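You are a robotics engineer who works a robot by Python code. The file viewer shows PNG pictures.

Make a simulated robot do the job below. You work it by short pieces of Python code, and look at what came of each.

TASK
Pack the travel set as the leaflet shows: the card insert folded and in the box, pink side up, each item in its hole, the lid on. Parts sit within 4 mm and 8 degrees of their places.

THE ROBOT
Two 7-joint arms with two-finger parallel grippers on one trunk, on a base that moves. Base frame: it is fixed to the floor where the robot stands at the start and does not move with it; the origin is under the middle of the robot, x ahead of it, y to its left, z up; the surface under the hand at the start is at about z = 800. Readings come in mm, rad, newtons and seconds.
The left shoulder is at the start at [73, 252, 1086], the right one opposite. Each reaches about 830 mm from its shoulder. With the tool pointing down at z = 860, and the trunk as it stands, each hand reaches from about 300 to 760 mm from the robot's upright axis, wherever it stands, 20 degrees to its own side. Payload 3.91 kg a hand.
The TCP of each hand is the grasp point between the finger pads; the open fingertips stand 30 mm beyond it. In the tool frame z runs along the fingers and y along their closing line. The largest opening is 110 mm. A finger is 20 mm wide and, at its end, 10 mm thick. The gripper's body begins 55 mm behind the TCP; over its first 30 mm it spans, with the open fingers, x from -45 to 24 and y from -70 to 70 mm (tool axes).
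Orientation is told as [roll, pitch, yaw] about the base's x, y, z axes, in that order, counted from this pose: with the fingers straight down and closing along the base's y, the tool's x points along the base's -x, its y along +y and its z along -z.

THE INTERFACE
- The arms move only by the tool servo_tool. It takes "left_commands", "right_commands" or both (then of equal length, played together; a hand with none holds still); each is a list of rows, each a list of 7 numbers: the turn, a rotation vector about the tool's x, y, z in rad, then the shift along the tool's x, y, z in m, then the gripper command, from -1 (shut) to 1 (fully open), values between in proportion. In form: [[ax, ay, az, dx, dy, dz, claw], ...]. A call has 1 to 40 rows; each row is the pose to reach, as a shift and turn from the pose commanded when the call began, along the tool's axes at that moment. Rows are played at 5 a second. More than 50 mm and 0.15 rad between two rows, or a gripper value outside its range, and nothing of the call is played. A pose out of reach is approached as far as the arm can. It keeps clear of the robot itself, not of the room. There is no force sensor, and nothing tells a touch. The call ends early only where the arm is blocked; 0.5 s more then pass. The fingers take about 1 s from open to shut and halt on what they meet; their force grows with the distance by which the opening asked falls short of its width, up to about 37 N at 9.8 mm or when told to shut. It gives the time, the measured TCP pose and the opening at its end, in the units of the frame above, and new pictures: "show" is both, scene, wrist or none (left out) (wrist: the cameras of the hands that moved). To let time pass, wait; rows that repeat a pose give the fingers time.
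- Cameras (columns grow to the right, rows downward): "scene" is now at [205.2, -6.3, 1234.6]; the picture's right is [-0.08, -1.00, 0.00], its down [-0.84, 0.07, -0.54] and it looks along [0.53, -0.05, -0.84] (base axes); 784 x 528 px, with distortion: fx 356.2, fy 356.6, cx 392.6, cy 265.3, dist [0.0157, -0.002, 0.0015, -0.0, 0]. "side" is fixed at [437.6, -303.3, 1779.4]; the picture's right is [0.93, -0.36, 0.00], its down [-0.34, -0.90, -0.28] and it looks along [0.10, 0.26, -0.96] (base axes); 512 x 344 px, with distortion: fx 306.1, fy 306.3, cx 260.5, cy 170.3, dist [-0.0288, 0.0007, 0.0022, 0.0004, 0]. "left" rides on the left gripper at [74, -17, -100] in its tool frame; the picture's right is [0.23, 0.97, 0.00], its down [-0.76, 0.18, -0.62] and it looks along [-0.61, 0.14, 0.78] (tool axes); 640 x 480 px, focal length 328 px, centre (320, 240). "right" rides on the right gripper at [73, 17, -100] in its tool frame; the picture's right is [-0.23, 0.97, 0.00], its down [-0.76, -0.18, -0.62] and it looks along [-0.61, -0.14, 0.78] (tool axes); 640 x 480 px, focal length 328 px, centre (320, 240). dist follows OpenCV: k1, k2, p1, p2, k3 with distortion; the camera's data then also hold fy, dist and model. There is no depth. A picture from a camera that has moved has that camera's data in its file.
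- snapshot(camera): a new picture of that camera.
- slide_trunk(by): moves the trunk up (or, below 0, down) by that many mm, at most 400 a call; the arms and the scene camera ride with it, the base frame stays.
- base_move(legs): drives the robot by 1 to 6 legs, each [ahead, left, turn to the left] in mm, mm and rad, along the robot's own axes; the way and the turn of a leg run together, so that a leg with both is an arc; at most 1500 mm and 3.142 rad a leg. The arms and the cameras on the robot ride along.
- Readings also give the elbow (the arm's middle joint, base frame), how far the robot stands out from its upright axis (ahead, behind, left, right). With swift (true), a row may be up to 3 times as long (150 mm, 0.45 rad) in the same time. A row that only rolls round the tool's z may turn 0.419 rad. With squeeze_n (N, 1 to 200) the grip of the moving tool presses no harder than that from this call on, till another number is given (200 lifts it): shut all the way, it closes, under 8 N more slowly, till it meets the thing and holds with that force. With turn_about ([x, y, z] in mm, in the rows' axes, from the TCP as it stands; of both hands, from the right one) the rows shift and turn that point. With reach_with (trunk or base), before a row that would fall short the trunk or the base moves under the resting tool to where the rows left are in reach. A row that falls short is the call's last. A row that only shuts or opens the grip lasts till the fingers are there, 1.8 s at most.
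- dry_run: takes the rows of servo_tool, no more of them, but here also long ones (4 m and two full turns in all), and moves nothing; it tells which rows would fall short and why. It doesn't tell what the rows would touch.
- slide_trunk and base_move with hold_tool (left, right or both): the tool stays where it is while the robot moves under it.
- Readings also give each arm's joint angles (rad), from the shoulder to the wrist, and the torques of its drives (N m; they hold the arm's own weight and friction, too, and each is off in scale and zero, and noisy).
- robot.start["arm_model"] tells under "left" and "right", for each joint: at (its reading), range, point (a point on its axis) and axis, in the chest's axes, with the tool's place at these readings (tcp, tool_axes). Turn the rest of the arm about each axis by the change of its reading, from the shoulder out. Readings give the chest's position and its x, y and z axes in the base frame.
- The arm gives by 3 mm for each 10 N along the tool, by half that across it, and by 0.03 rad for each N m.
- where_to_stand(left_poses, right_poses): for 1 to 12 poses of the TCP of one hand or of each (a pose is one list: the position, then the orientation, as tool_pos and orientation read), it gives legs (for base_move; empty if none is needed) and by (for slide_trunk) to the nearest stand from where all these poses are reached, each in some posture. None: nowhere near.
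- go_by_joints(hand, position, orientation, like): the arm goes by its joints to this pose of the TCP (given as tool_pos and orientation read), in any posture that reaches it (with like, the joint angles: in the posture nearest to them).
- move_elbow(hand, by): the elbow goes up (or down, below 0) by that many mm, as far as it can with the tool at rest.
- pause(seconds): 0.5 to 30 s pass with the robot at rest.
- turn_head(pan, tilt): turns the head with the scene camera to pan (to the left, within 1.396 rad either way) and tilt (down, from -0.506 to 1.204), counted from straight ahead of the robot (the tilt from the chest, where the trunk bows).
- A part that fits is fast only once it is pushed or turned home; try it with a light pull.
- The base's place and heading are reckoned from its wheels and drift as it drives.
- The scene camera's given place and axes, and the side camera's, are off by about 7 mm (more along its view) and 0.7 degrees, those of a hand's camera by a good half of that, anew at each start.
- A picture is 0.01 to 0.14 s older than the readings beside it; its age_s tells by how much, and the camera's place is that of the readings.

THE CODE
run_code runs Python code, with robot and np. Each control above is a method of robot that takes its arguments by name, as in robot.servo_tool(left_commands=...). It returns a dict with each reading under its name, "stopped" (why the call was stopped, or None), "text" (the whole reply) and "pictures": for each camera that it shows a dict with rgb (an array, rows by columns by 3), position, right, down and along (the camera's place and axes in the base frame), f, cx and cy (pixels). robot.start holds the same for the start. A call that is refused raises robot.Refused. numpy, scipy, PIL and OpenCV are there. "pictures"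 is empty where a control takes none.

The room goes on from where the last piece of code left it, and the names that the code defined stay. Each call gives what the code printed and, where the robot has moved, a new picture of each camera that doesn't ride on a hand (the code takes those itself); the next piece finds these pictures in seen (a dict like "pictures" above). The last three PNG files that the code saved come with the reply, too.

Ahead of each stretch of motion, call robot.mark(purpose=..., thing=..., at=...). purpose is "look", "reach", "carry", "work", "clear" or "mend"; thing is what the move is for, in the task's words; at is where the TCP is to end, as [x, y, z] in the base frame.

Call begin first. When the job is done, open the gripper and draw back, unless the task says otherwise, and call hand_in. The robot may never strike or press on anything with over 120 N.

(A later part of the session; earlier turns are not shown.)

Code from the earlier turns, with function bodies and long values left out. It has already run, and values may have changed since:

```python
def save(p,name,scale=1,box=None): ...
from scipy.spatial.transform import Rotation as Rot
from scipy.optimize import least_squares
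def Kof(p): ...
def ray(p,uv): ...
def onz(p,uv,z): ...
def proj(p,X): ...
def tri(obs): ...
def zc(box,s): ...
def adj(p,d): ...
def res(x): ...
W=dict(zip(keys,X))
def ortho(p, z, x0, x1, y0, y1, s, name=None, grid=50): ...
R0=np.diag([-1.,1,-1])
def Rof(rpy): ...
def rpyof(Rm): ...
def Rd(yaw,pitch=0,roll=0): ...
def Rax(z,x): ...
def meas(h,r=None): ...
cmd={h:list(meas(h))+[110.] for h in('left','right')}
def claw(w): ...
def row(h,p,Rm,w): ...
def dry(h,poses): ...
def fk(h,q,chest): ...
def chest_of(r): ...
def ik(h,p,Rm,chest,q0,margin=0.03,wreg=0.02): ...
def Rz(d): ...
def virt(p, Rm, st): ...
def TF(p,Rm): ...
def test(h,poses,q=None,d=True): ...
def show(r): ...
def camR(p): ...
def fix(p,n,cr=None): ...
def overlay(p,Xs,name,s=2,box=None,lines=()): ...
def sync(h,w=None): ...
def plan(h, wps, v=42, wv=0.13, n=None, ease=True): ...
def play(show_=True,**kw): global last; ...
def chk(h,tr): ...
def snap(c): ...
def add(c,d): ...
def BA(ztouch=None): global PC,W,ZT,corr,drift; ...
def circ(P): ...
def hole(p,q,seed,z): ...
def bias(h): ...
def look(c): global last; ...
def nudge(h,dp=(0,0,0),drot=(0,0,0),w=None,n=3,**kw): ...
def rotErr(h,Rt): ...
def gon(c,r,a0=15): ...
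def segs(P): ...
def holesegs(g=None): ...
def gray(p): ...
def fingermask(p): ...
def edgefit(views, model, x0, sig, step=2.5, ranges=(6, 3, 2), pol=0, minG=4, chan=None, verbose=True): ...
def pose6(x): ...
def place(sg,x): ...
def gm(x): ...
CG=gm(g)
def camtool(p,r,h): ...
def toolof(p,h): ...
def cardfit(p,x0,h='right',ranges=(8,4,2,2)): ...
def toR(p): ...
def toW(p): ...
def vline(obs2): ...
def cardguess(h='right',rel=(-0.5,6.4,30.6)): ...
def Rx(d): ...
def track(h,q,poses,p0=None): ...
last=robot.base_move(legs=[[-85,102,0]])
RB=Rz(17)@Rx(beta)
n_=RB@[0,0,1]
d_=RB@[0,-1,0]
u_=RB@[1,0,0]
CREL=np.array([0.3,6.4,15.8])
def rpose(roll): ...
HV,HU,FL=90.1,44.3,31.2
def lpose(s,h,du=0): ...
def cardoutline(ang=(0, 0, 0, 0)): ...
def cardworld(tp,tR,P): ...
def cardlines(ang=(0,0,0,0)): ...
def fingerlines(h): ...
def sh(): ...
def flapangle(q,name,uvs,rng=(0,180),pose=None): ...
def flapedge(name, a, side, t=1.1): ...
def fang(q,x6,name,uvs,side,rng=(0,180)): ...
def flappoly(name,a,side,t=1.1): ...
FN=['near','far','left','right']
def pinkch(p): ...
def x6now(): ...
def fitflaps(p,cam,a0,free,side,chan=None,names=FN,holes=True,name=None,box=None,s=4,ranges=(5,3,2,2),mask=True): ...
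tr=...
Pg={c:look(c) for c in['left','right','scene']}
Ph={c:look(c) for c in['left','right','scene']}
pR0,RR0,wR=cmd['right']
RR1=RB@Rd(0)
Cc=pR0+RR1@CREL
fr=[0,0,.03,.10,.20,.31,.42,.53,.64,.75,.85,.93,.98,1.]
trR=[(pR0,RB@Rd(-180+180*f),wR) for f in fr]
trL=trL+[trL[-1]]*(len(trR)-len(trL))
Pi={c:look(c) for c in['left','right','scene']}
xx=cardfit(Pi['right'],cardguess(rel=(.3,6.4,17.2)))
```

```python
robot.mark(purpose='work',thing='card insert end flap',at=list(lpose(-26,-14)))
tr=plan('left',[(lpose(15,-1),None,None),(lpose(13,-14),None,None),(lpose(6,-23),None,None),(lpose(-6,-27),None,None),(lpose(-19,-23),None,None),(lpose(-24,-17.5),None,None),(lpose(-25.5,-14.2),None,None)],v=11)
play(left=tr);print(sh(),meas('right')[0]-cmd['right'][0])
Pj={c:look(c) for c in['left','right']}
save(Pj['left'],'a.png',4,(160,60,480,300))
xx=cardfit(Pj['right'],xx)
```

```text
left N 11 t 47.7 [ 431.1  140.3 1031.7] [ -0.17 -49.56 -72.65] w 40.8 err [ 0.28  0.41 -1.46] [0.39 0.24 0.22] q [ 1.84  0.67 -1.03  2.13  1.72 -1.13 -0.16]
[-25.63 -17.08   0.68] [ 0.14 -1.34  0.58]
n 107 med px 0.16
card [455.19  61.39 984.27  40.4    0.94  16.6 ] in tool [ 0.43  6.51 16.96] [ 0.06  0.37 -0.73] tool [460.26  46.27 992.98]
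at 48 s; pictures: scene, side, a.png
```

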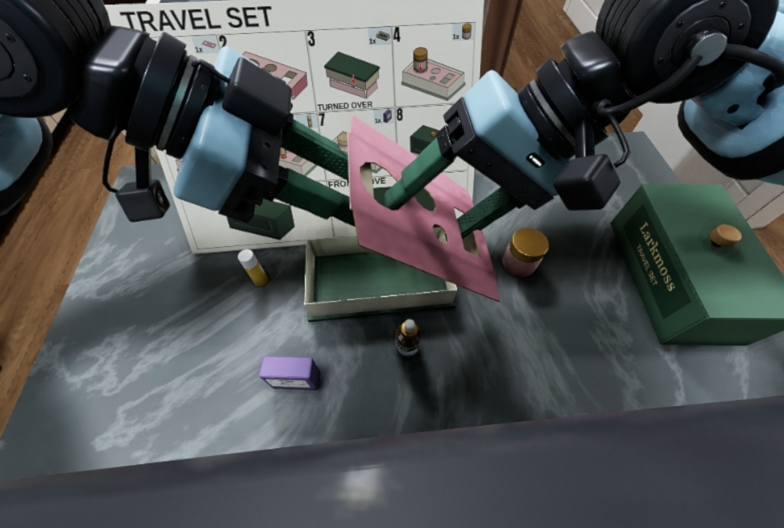

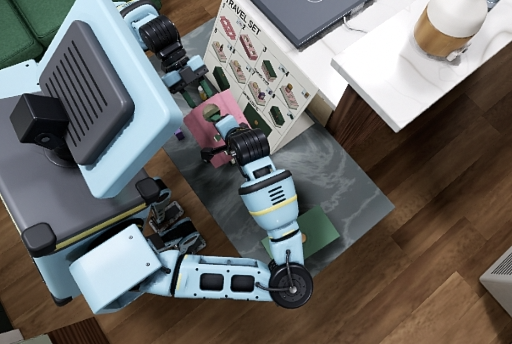

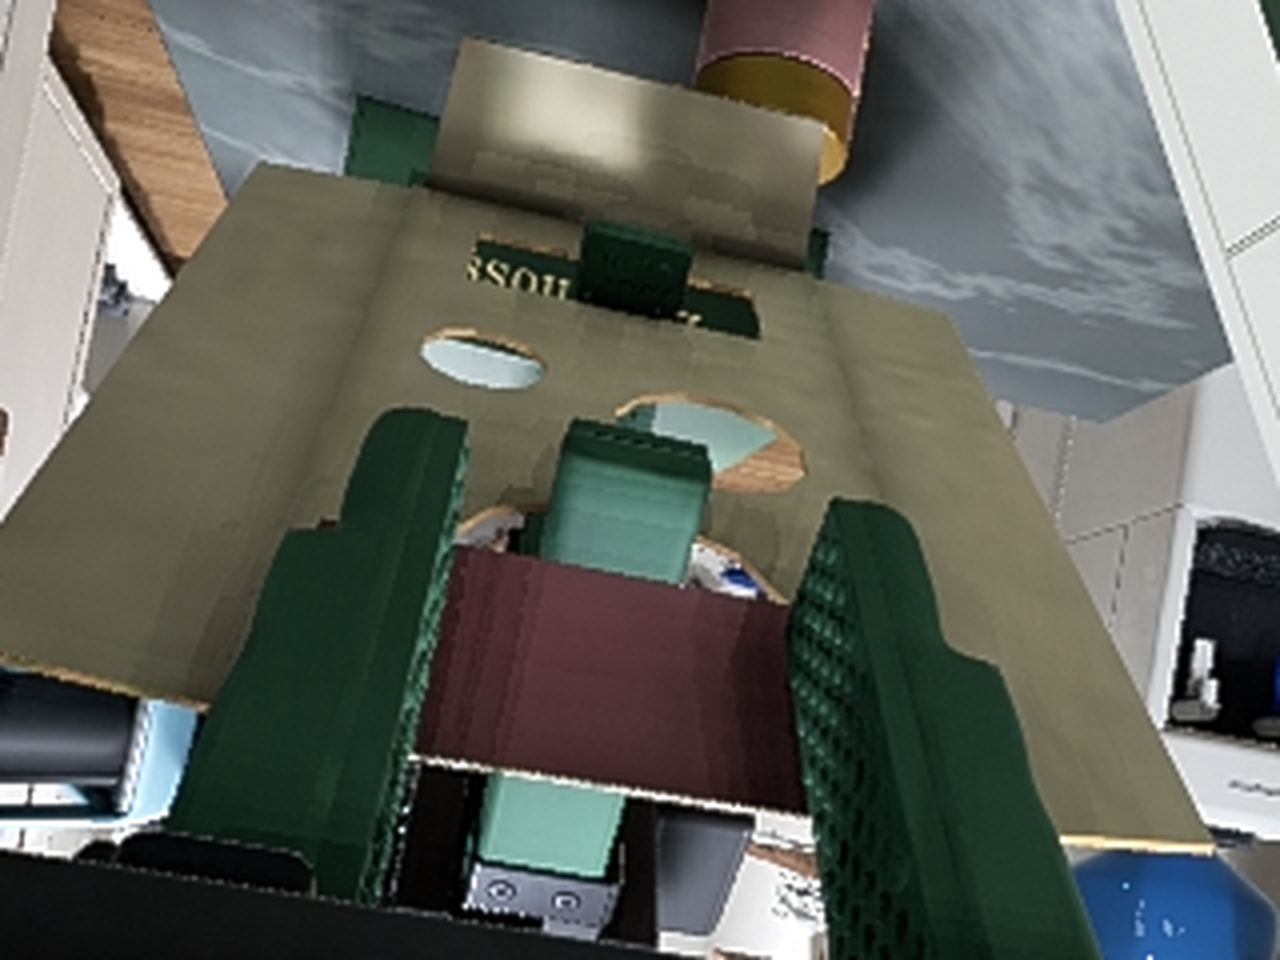

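```python
def tpose(sT,hT,phi,du=-1.0):
    r=np.radians(phi);z=d_*np.cos(r)+n_*np.sin(r);top=n_*np.cos(r)-d_*np.sin(r)
    T=Cc-d_*(HV+sT)+n_*hT+u_*du
    return T-30*z-10*top,Rax(z,-top)
robot.mark(purpose='reach',thing='card insert long flaps',at=list(tpose(-62,28,0)[0]))
tr=plan('left',[(lpose(-21,-22),None,40),(lpose(10,-22),None,40),(lpose(19,-4),None,55),(lpose(14,20),None,90),(lpose(-15,21),None,110),(tpose(-62,28,0)[0],None,110)],v=18)
chk('left',tr+[tpose(-62,-6,0)+(110,),tpose(-62,-14,26)+(96,),tpose(-62,-4,26)+(38,)])
play(left=tr);print(sh())
Pk={c:look(c) for c in['left','right','scene']}
overlay(fix(Pk['left'],'left'),[],'a.png',2,lines=cardlines((0,0,87,87)));save(Pk['right'],'b.png',2)
```

```text
every row is in reach
left N 11 t 50.2 [ 445.9   92.8 1035.6] [  0.   -49.85 -72.99] w 109.8 err [ 1.81 -0.26  1.24] [0.15 0.04 0.01] q [ 1.89  0.53 -1.1   2.07  1.63 -1.11 -0.07]
[-62.09  20.7    0.58]
at 50 s; pictures: scene, side, a.png, b.png
```

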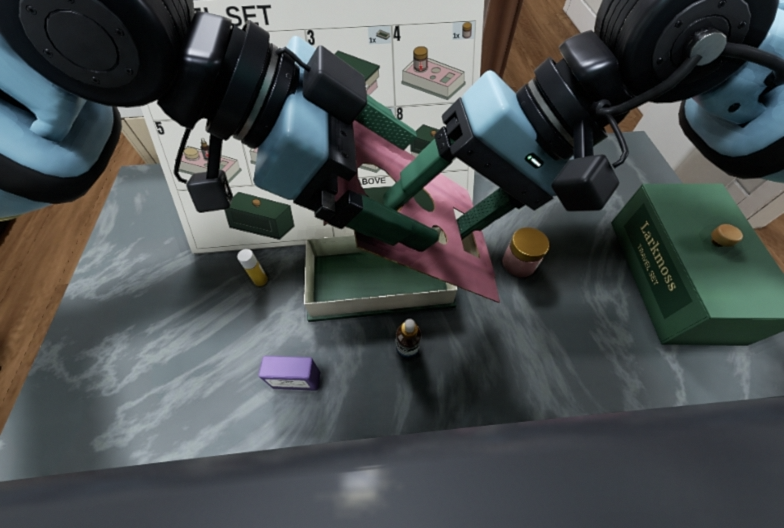

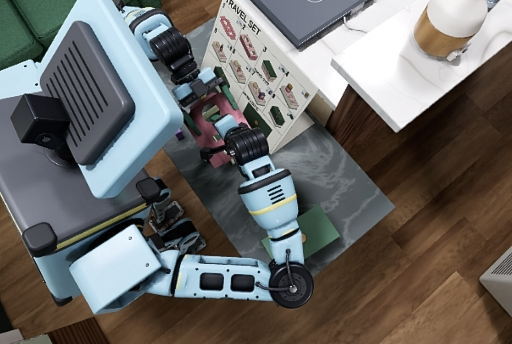

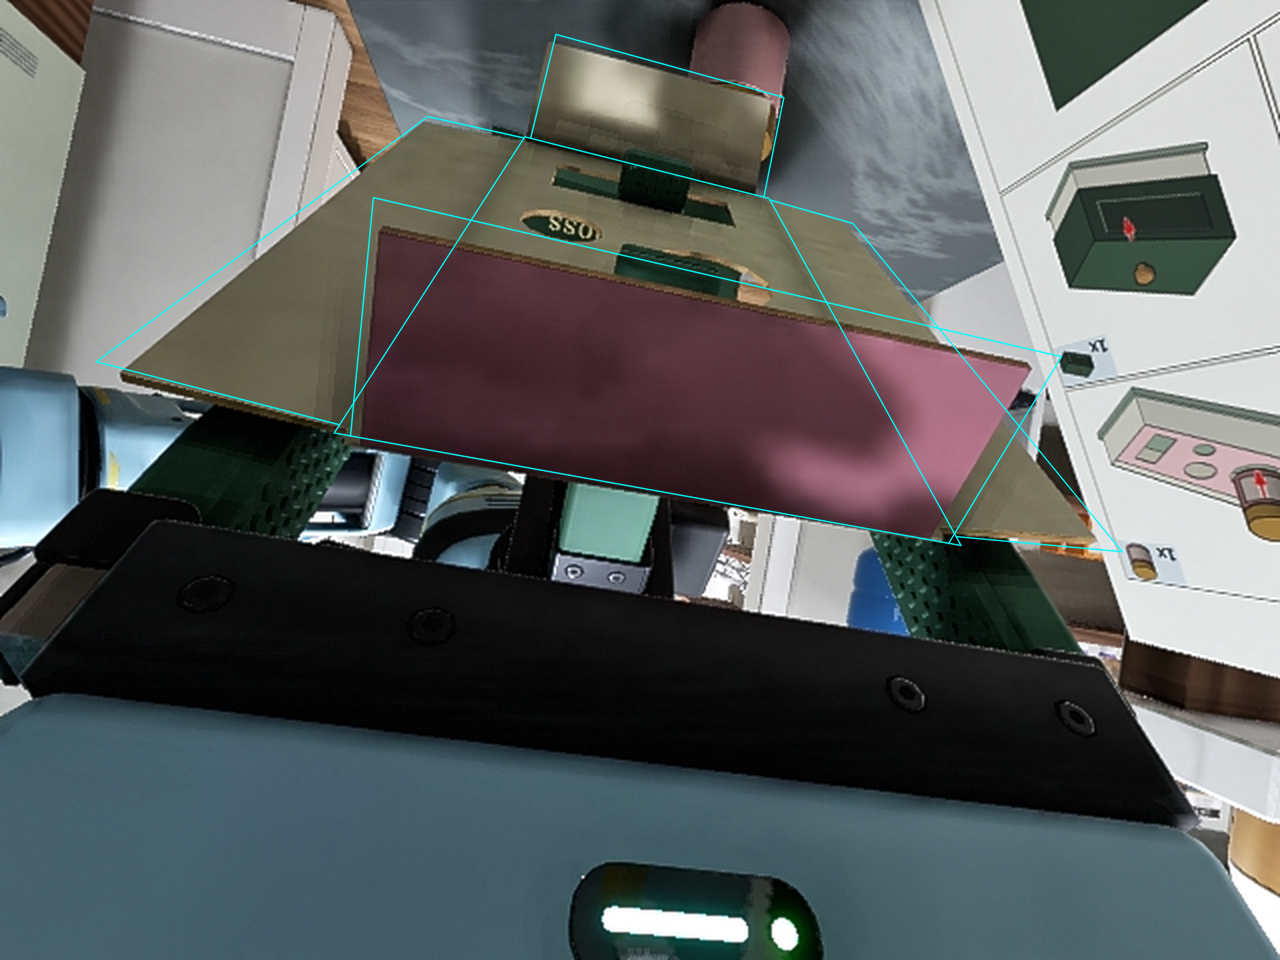

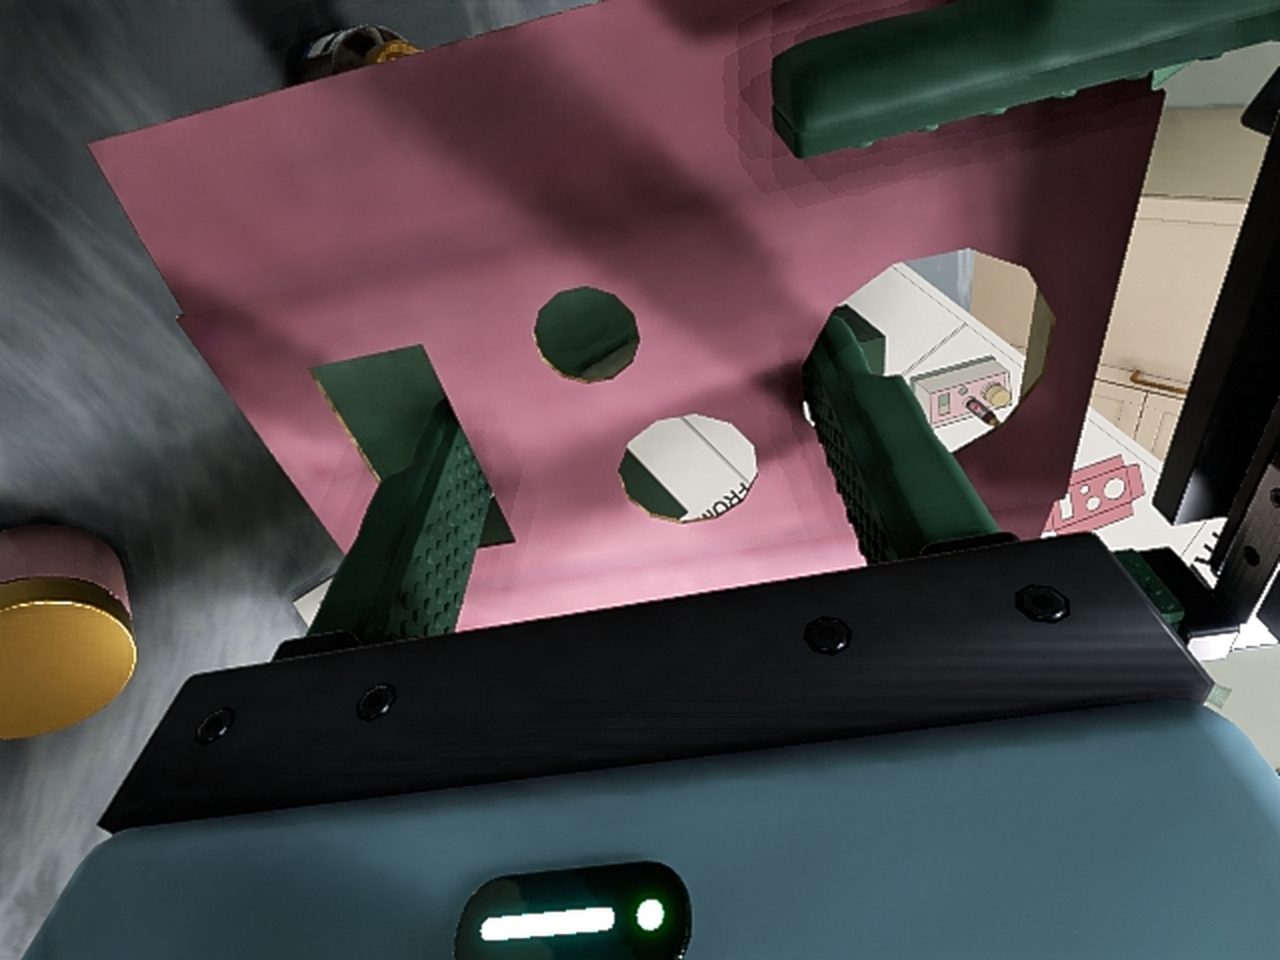

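```python
robot.mark(purpose='work',thing='card insert long flaps',at=list(tpose(-62,-4.5,26)[0]))
tr=plan('left',[tpose(-62,8,0)+(110,),tpose(-62,-6,3)+(110,),tpose(-62,-13,15)+(104,),tpose(-62,-16,26)+(96,)],v=9,wv=.11)
play(left=tr)
def shT():
    tp,tR=meas('right');c=tp+tR@CREL;lp,lR=meas('left');t=lp+lR@[-10,0,30]-c
    return np.array([-t@d_-HV,t@n_,t@u_])
print(shT())
Pl={c:look(c) for c in['left','right']}
save(Pl['left'],'a.png',2);xx=cardfit(Pl['right'],xx)
```

```text
left N 10 t 52.9 [436.  121.1 985.2] [ -0.11 -75.86 -72.82] w 96.5 err [ 0.8  -1.03 -1.39] [0.13 0.07 0.07] q [ 1.44  0.71 -0.97  2.15  1.75 -0.69 -0.51]
[-64.18 -15.5   -0.82]
n 35 med px 0.16
card [455.18  63.21 983.2   40.09   2.19  16.18] in tool [-1.51  6.95 18.68] [ 0.06  1.08 -1.99] tool [458.82  46.19 993.04]
at 53 s; pictures: scene, side, a.png
```

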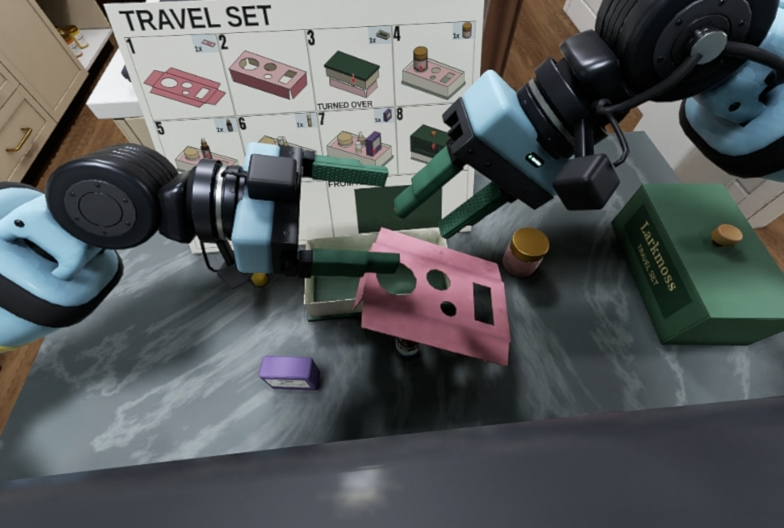

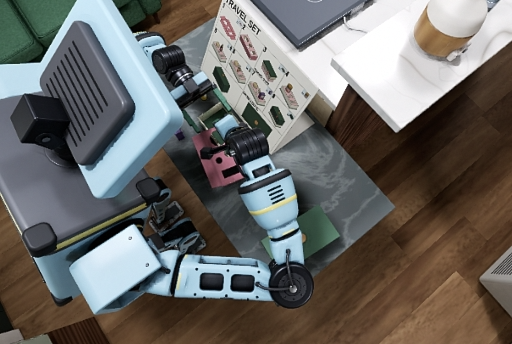

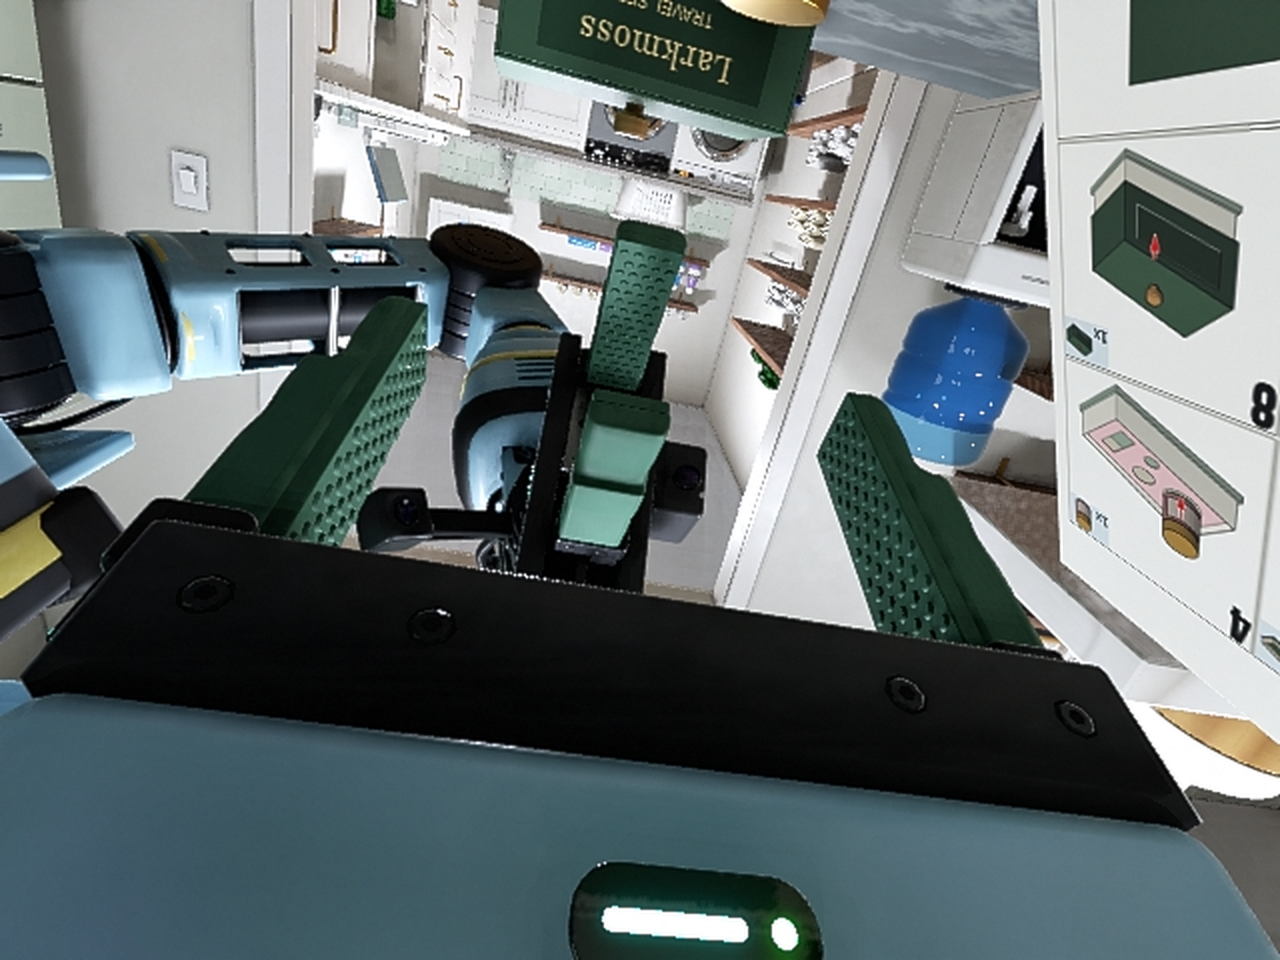

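```python
Pm={c:look(c) for c in['scene','side','right']}
save(Pm['scene'],'a.png',5,(280,200,560,400));save(Pm['right'],'b.png',2);save(Pm['side'],'c.png',8,(160,90,300,210))
show(last)
```

```text
t 52.9 stopped None
left [436.0, 121.1, 985.2] [ -0.11 -75.86 -72.82] 96.5 [ 1.44  0.71 -0.97  2.15  1.75 -0.69 -0.51]
right [459.5, 48.4, 990.8] [39.88  0.06 17.19] 50.1 [ 1.93  0.82 -1.19  2.15 -1.36  1.17 -1.84]
base [32.8, 0.4, 0.296] chest [86.9, 14.5, 1096.1]
at 53 s; pictures: a.png, b.png, c.png
```

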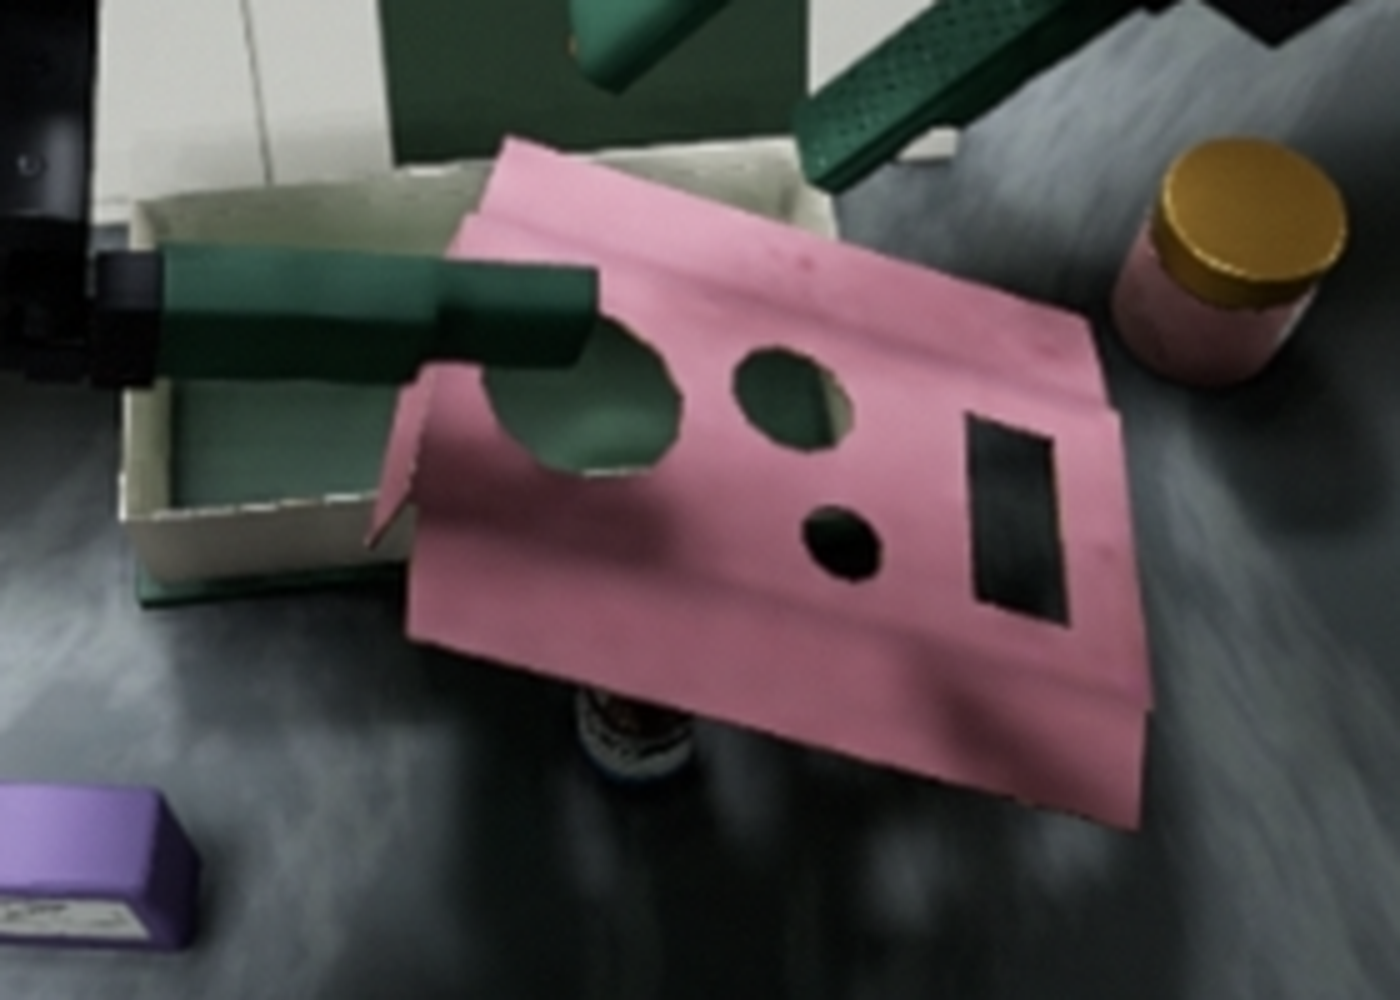

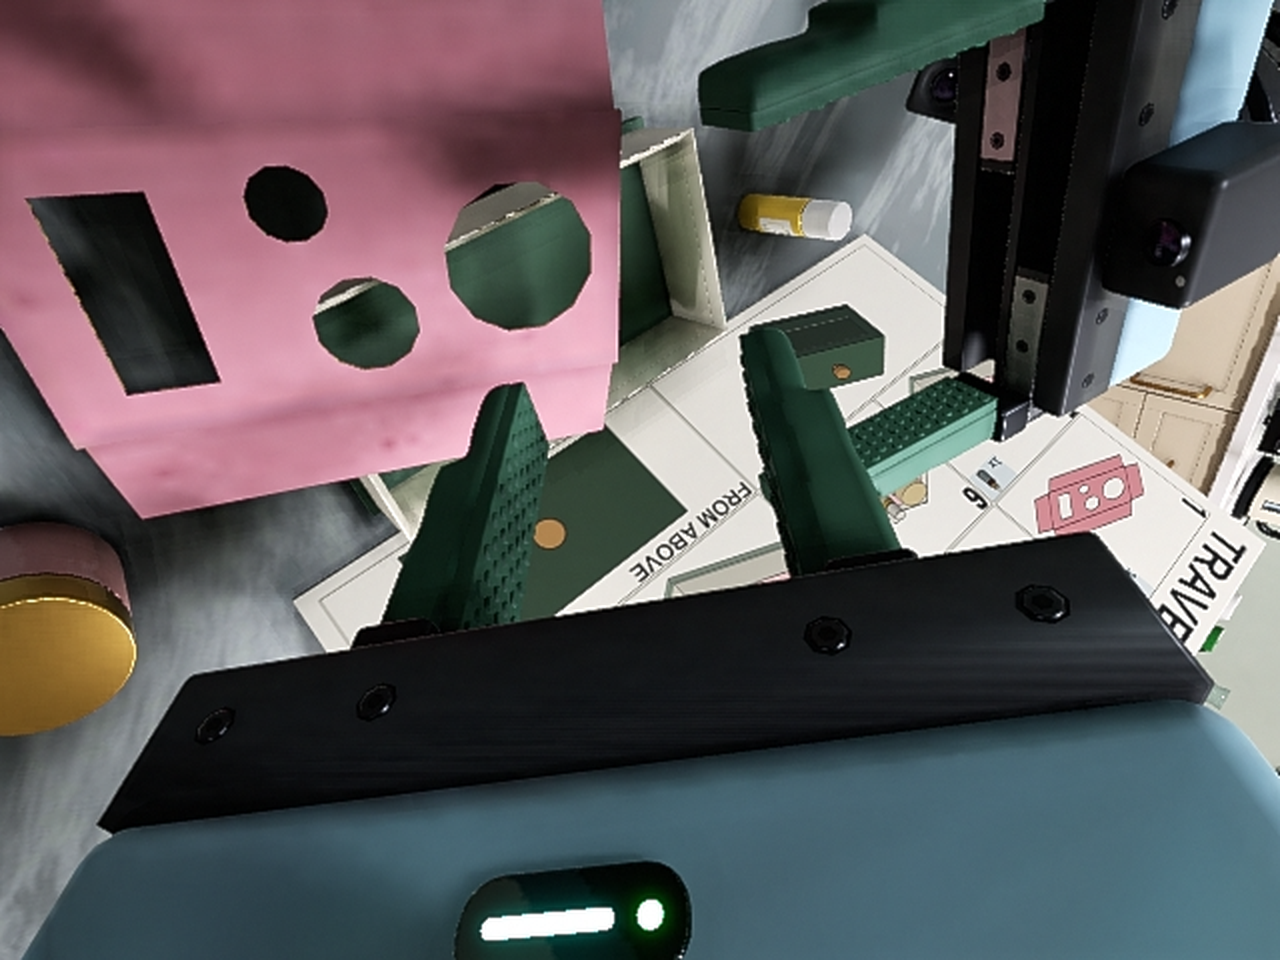

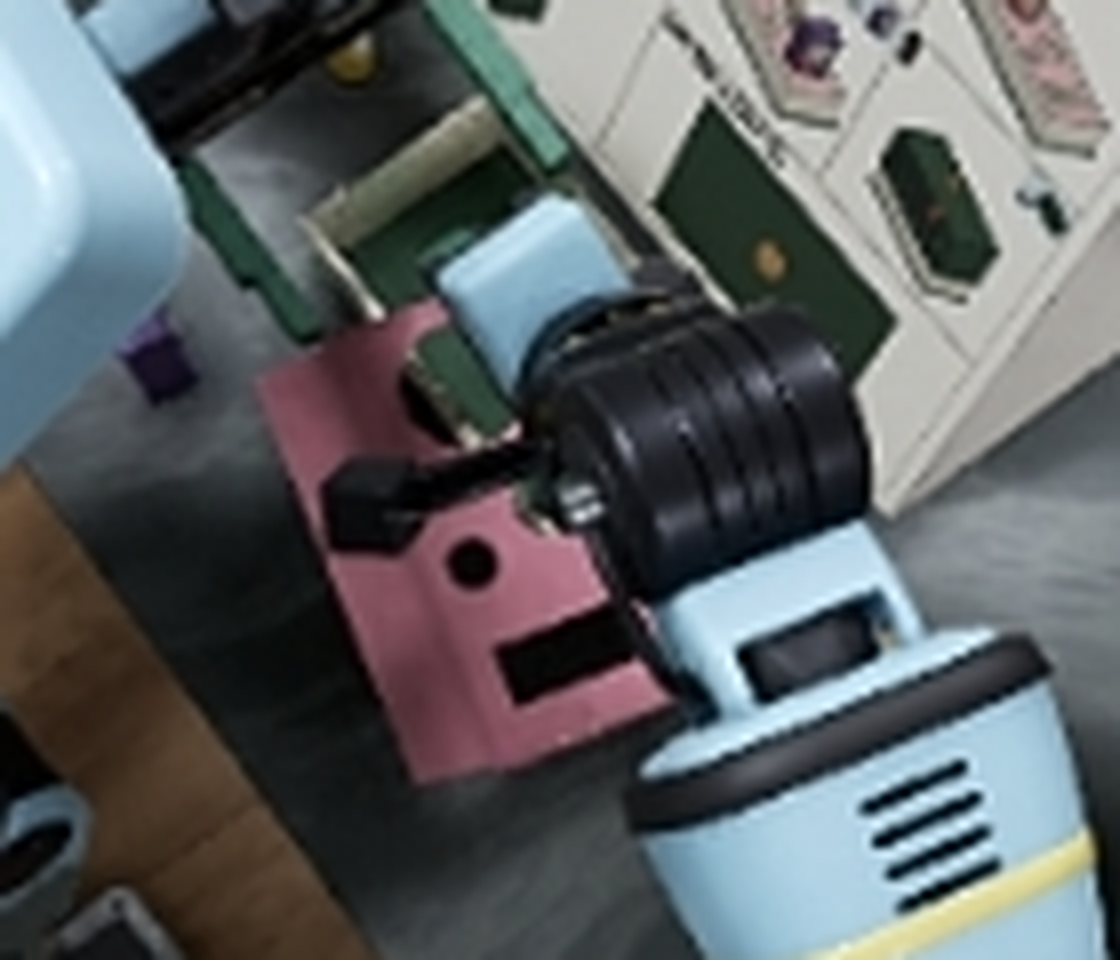

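```python
qr=fix(Pm['right'],'right');qs=fix(Pm['scene'],'scene');z_=zc((280,200),5)
u0,u1,v0,v1=CG['rect']
c3=[((u0,v0,0),(25,198),(1071,627)),((u0,v1,0),(145,191),(975,600)),((u1,v1,0),(222,383),(965,410)),((u1,v0,0),(127,396),(1055,438)),
    ((CG['big'][0],CG['big'][1],0),(520,258),(583,392)),((CG['mid'][0],CG['mid'][1],0),(367,324),(792,398)),((CG['small'][0],CG['small'][1],0),(286,205),(841,543))]
def f(x):
    p,Rm=pose6(x);X_=np.array([p+Rm@c[0] for c in c3])
    return np.r_[(proj(qr,X_)-np.array([c[1] for c in c3])/2).ravel(),(proj(qs,X_)-np.array([z_(*c[2]) for c in c3])).ravel()]
s=least_squares(f,[430,30,860,0,0,5]);print(s.x,np.abs(s.fun).max())
xf=cardfit(Pm['right'],s.x,ranges=(5,3,2))
def model(x):
    sg=holesegs()
    for i,k in enumerate(FN[:2]): sg+=segs(flappoly(k,x[6+i],1))
    sg+=segs(flappoly('left',x[8],1))[:2]
    return place(sg,x[:6])
xs=edgefit([(qs,fingermask(Pm['scene']))],model,np.r_[xf,10,10,87],[4,4,4,2,2,2,10,10,5],chan=pinkch,ranges=(4,3,2));print(xs)
overlay(qs,[W['droptop']],'a.png',5,(280,200,560,400),lines=[np.array(sg[:2]) for sg in model(xs)])
p,Rm=pose6(xf)
for k,v in {'bigfinger':(0,40,0),'rectfinger':(0,-53,0),'centre':(0,0,0)}.items(): print(k,toR(p+Rm@v),toR(p+Rm@(np.array(v)-[0,0,25])))
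print('dropper in card',Rm.T@(W['droptop']-p),'normal',Rz(17).T@Rm[:,2])
for k in('box_NL','box_NR','box_FR'): print(k,toR(W[k]),Rm.T@(W[k]-p))
```

```text
[438.45  34.74 861.2   16.31   8.51   4.72] 1.1196081121229895
n 140 med px 0.18
card [438.33  34.36 862.86  17.47   9.28   4.97] in tool [ 22.86 -87.84  96.27] [-21.46   2.27 -15.03] tool [458.82  46.19 993.04]
n 306 med px 0.37
[435.62  33.94 864.84  16.15  15.42   6.36  25.85 -18.73  84.11]
bigfinger [405.58 -44.79 874.71] [403.38 -36.65 851.17]
rectfinger [ 382.68 -130.62  847.16] [ 380.49 -122.48  823.62]
centre [395.73 -81.71 862.86] [393.54 -73.57 839.32]
dropper in card [-53.78  29.47  -7.64] normal [ 0.09 -0.33  0.94]
box_NL [402.52  81.94 841.8 ] [-23.73 146.45 -72.52]
box_NR [ 403.29 -109.4   843.07] [ 16.18 -29.55  -8.94]
box_FR [ 504.03 -109.22  839.22] [114.    -5.72  -3.77]
at 53 s; pictures: a.png
```

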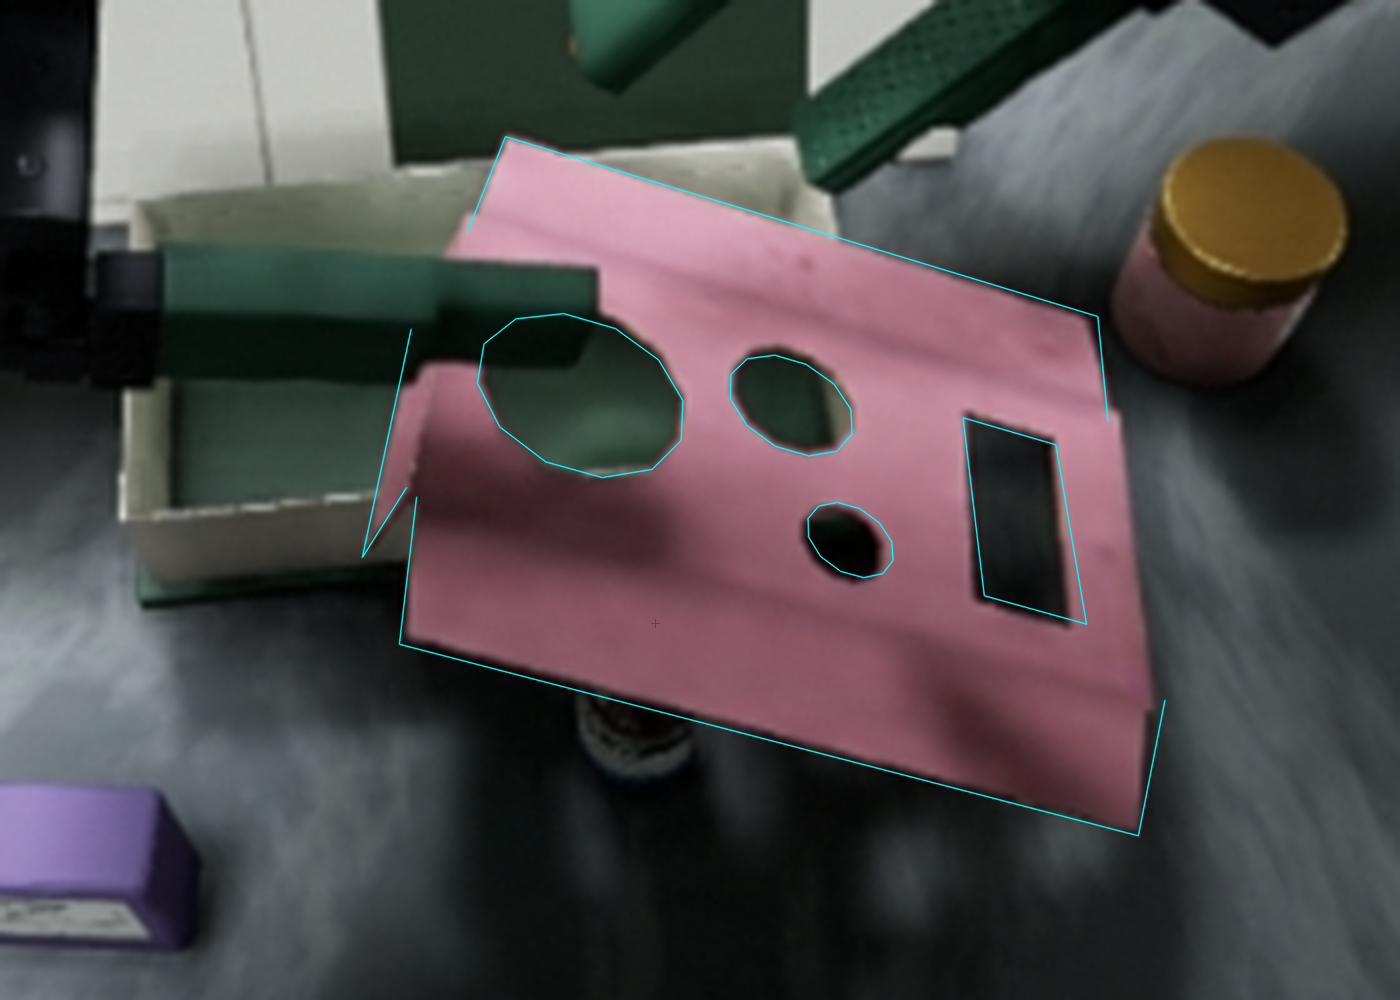

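```python
cp,cR=pose6(xf)
def gpose(cp,cR,ztool): return cp+cR@[-0.3,-6.4,ztool],cR@R0
g1=gpose(cp,cR,46)
robot.mark(purpose='mend',thing='card insert',at=list(gpose(cp,cR,6)[0]))
trL=plan('left',[(tpose(-10,0,16)[0],tpose(-10,0,16)[1],110),tpose(32,30,0)+(110,)],v=30,wv=.12)
trR=plan('right',[(g1[0]+cR@[0,0,45],None,75),(g1[0],g1[1],88)],v=25,wv=.1)
trR=plan('right',[(g1[0]+cR@[0,0,35],Rot.from_rotvec(.7*Rot.from_matrix(g1[1]@cmd['right'][1].T).as_rotvec()).as_matrix()@cmd['right'][1],80),(g1[0],g1[1],88)],v=25,wv=.1)
trR=[tuple(cmd['right'])]*2+trR
N=max(len(trL),len(trR));trL+=[trL[-1]]*(N-len(trL));trR+=[trR[-1]]*(N-len(trR))
print(N,robot.dry_run(left_commands=[row('left',*x) for x in trL],right_commands=[row('right',*x) for x in trR])['text'])
play(left=trL,right=trR)
Pn=look('right');xg=cardfit(Pn,xf);save(Pn,'a.png',2)
```

```text
9 every row is in reach
left N 9 t 55.3 [ 424.5  162.  1097.3] [ -0.11 -50.02 -73.05] w 108.3 err [1.09 1.31 0.98] [-0.04  0.06 -0.14] q [ 1.96  0.69 -0.96  2.08  1.88 -1.22 -0.17]
right N 9 t 55.3 [447.   14.8 904.2] [17.42  9.28  4.98] w 87.9 err [ 0.5  -0.29 -0.11] [-0.05 -0.    0.03] q [ 1.91  0.76 -1.37  2.16 -1.5   1.39 -1.53]
n 129 med px 0.09
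card [437.44  32.71 860.29  16.78   9.67   4.87] in tool [-0.29  6.62 47.15] [-0.59  0.19 -0.25] tool [445.97  12.96 902.76]
at 55 s; pictures: scene, side, a.png
```

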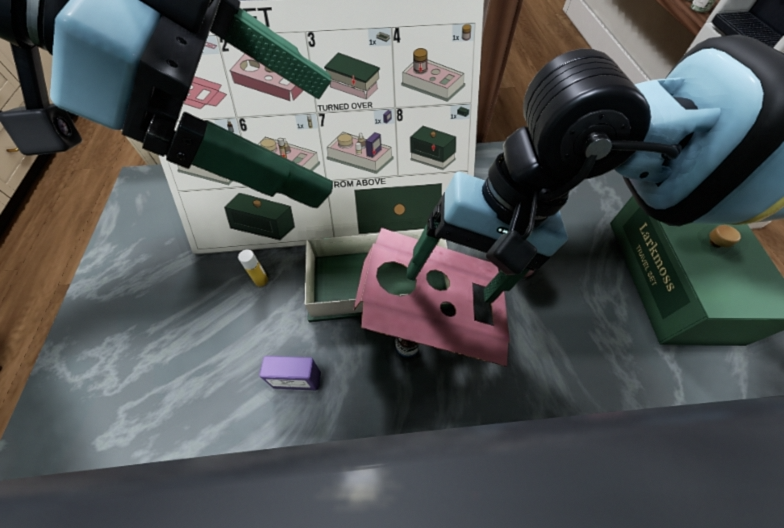

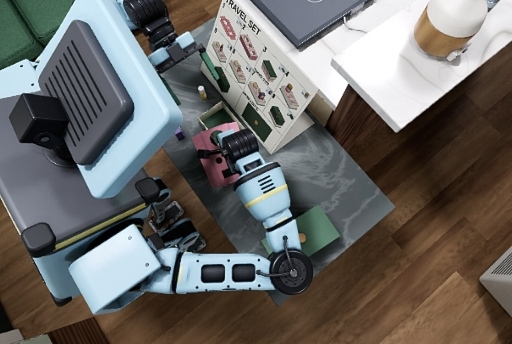

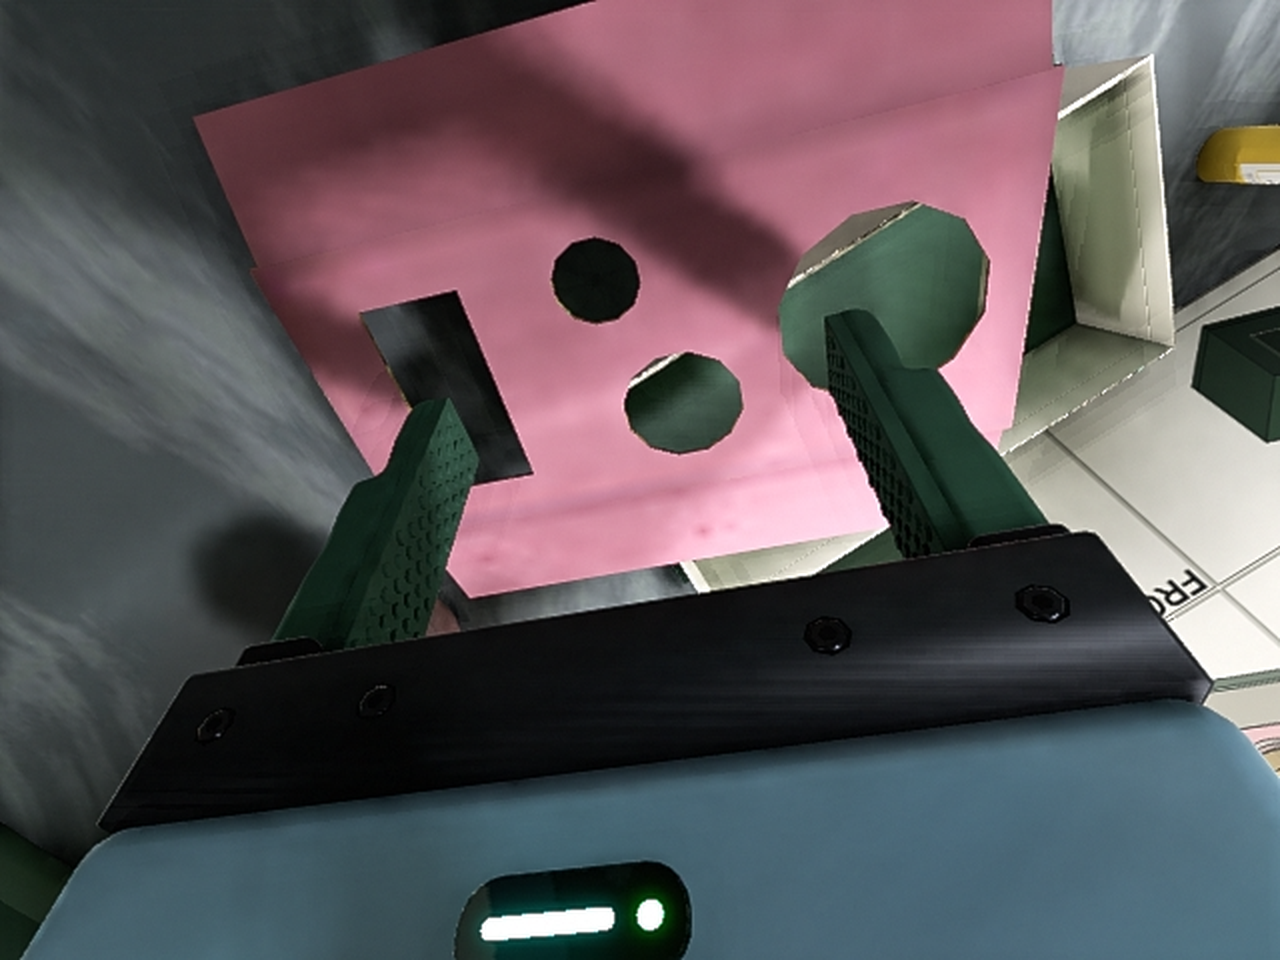

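```python
p,Rm,_=cmd['right']
Rm2=Rm@R0@Rot.from_euler('x',-0.45,degrees=True).as_matrix()@R0
play(right=plan('right',[(p+Rm@[-0.4,0.2,40],Rm2,86)],v=14))
Po=look('right');xg=cardfit(Po,xg)
p,Rm,_=cmd['right']
play(right=[(p,Rm,74),(p,Rm,70),(p,Rm,55),(p,Rm,40)],squeeze_n=200)
Po=look('right');xg=cardfit(Po,xg);save(Po,'a.png',2)
```

```text
right N 5 t 56.6 [440.5  26.4 865.9] [17.02  9.22  4.98] w 86.2 err [ 0.78 -0.34 -0.75] [ 0.   -0.06  0.02] q [ 1.88  0.72 -1.45  2.15 -1.58  1.34 -1.51]
n 112 med px 0.08
card [438.31  34.52 861.51  16.8    9.58   4.71] in tool [-0.78  5.96  8.02] [-0.18  0.12 -0.22] tool [439.19  26.51 867.49]
right N 4 t 58.0 [440.4  26.4 865.9] [17.02  9.22  4.98] w 75.7 err [ 0.68 -0.34 -0.75] [ 0.   -0.06  0.02] q [ 1.88  0.72 -1.45  2.15 -1.59  1.34 -1.51]
n 111 med px 0.06
card [438.01  34.95 861.77  16.96   9.41   5.06] in tool [-0.48  6.47  7.96] [-0.07  0.07  0.17] tool [439.2   26.5  867.49]
at 58 s; pictures: scene, side, a.png
```

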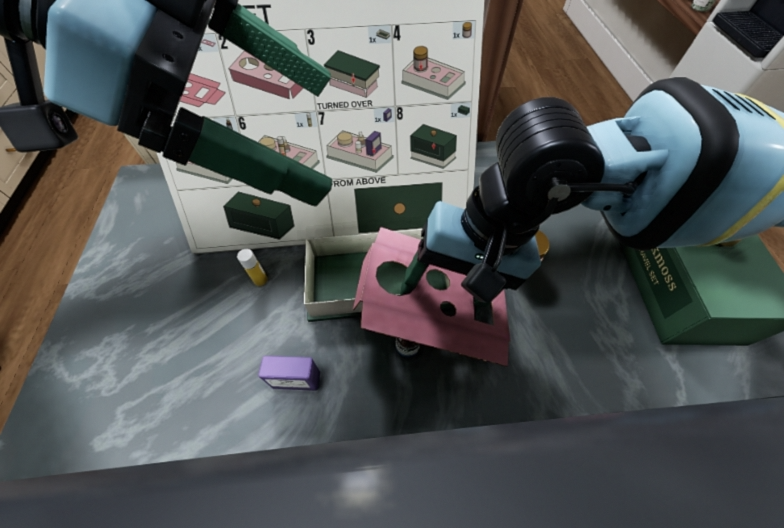

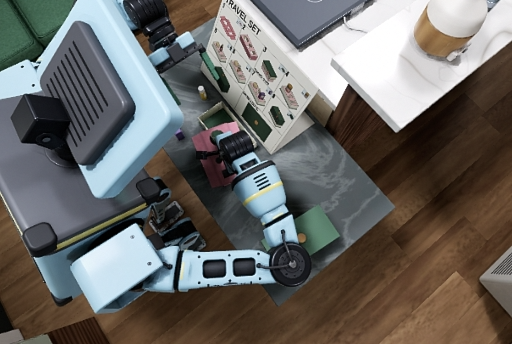

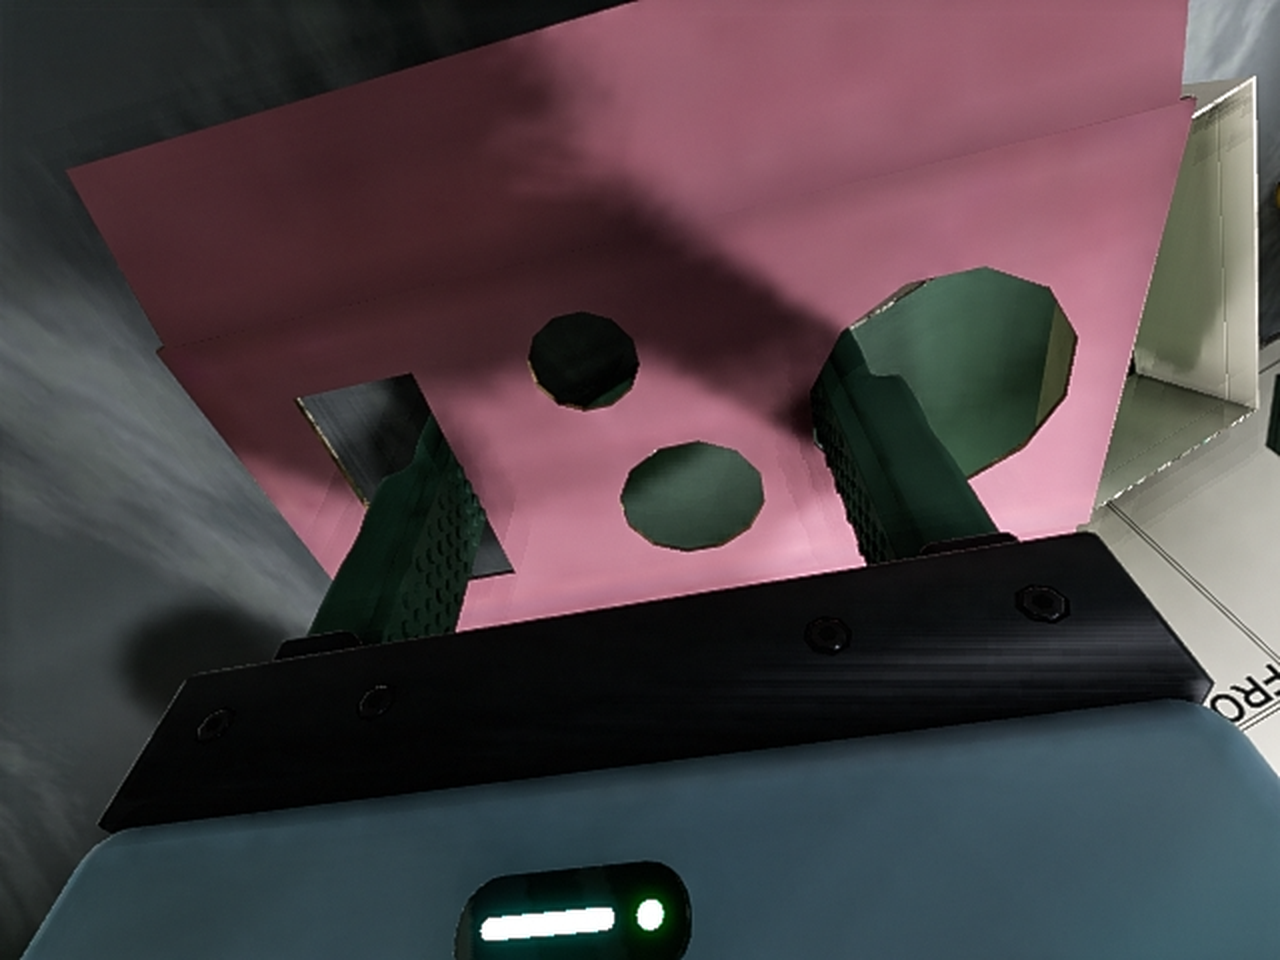

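```python
CREL=np.array([-0.4,6.4,6.5])
p,Rm,_=cmd['right'];pR,RR=rpose(0)
robot.mark(purpose='carry',thing='card insert',at=list(pR))
trR=plan('right',[(p+[0,0,28]+Rm@[0,0,-6],None,None),(pR,RR,None)],v=26,wv=.1)
trL=[tuple(cmd['left'])]*(len(trR)-1)+plan('left',[tpose(-10,31,-2)+(110,),tpose(-74,26,-3)+(110,)],v=28)
N=max(len(trL),len(trR));trR+=[trR[-1]]*(N-len(trR))
print(N,robot.dry_run(left_commands=[row('left',*x) for x in trL],right_commands=[row('right',*x) for x in trR])['text'])
play(left=trL,right=trR);print(shT())
Pp={c:look(c) for c in['left','right','scene']}
xx=cardfit(Pp['right'],cardguess(rel=(-.4,6.4,8)));save(Pp['right'],'b.png',2)
overlay(fix(Pp['left'],'left'),[],'a.png',2,lines=cardlines((10,10,87,87)))
```

```text
13 every row is in reach
left N 13 t 61.0 [ 447.2   84.9 1027.5] [  0.06 -46.98 -73.05] w 108.3 err [0.61 0.02 0.86] [ 0.03 -0.03 -0.01] q [ 1.94  0.5  -1.15  2.05  1.62 -1.12 -0.04]
right N 13 t 61.0 [455.9  54.6 985. ] [39.88  0.   16.79] w 75.7 err [-1.05  1.54  0.91] [-0.12 -0.04 -0.21] q [ 1.91  0.8  -1.18  2.15 -1.39  1.17 -1.82]
[-75.51  27.22   0.11]
n 93 med px 0.25
card [455.65  63.11 982.75  39.96   0.46  16.85] in tool [-0.84  6.41  8.11] [ 0.01  0.2  -0.1 ] tool [457.79  53.19 984.86]
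at 61 s; pictures: scene, side, b.png, a.png
```

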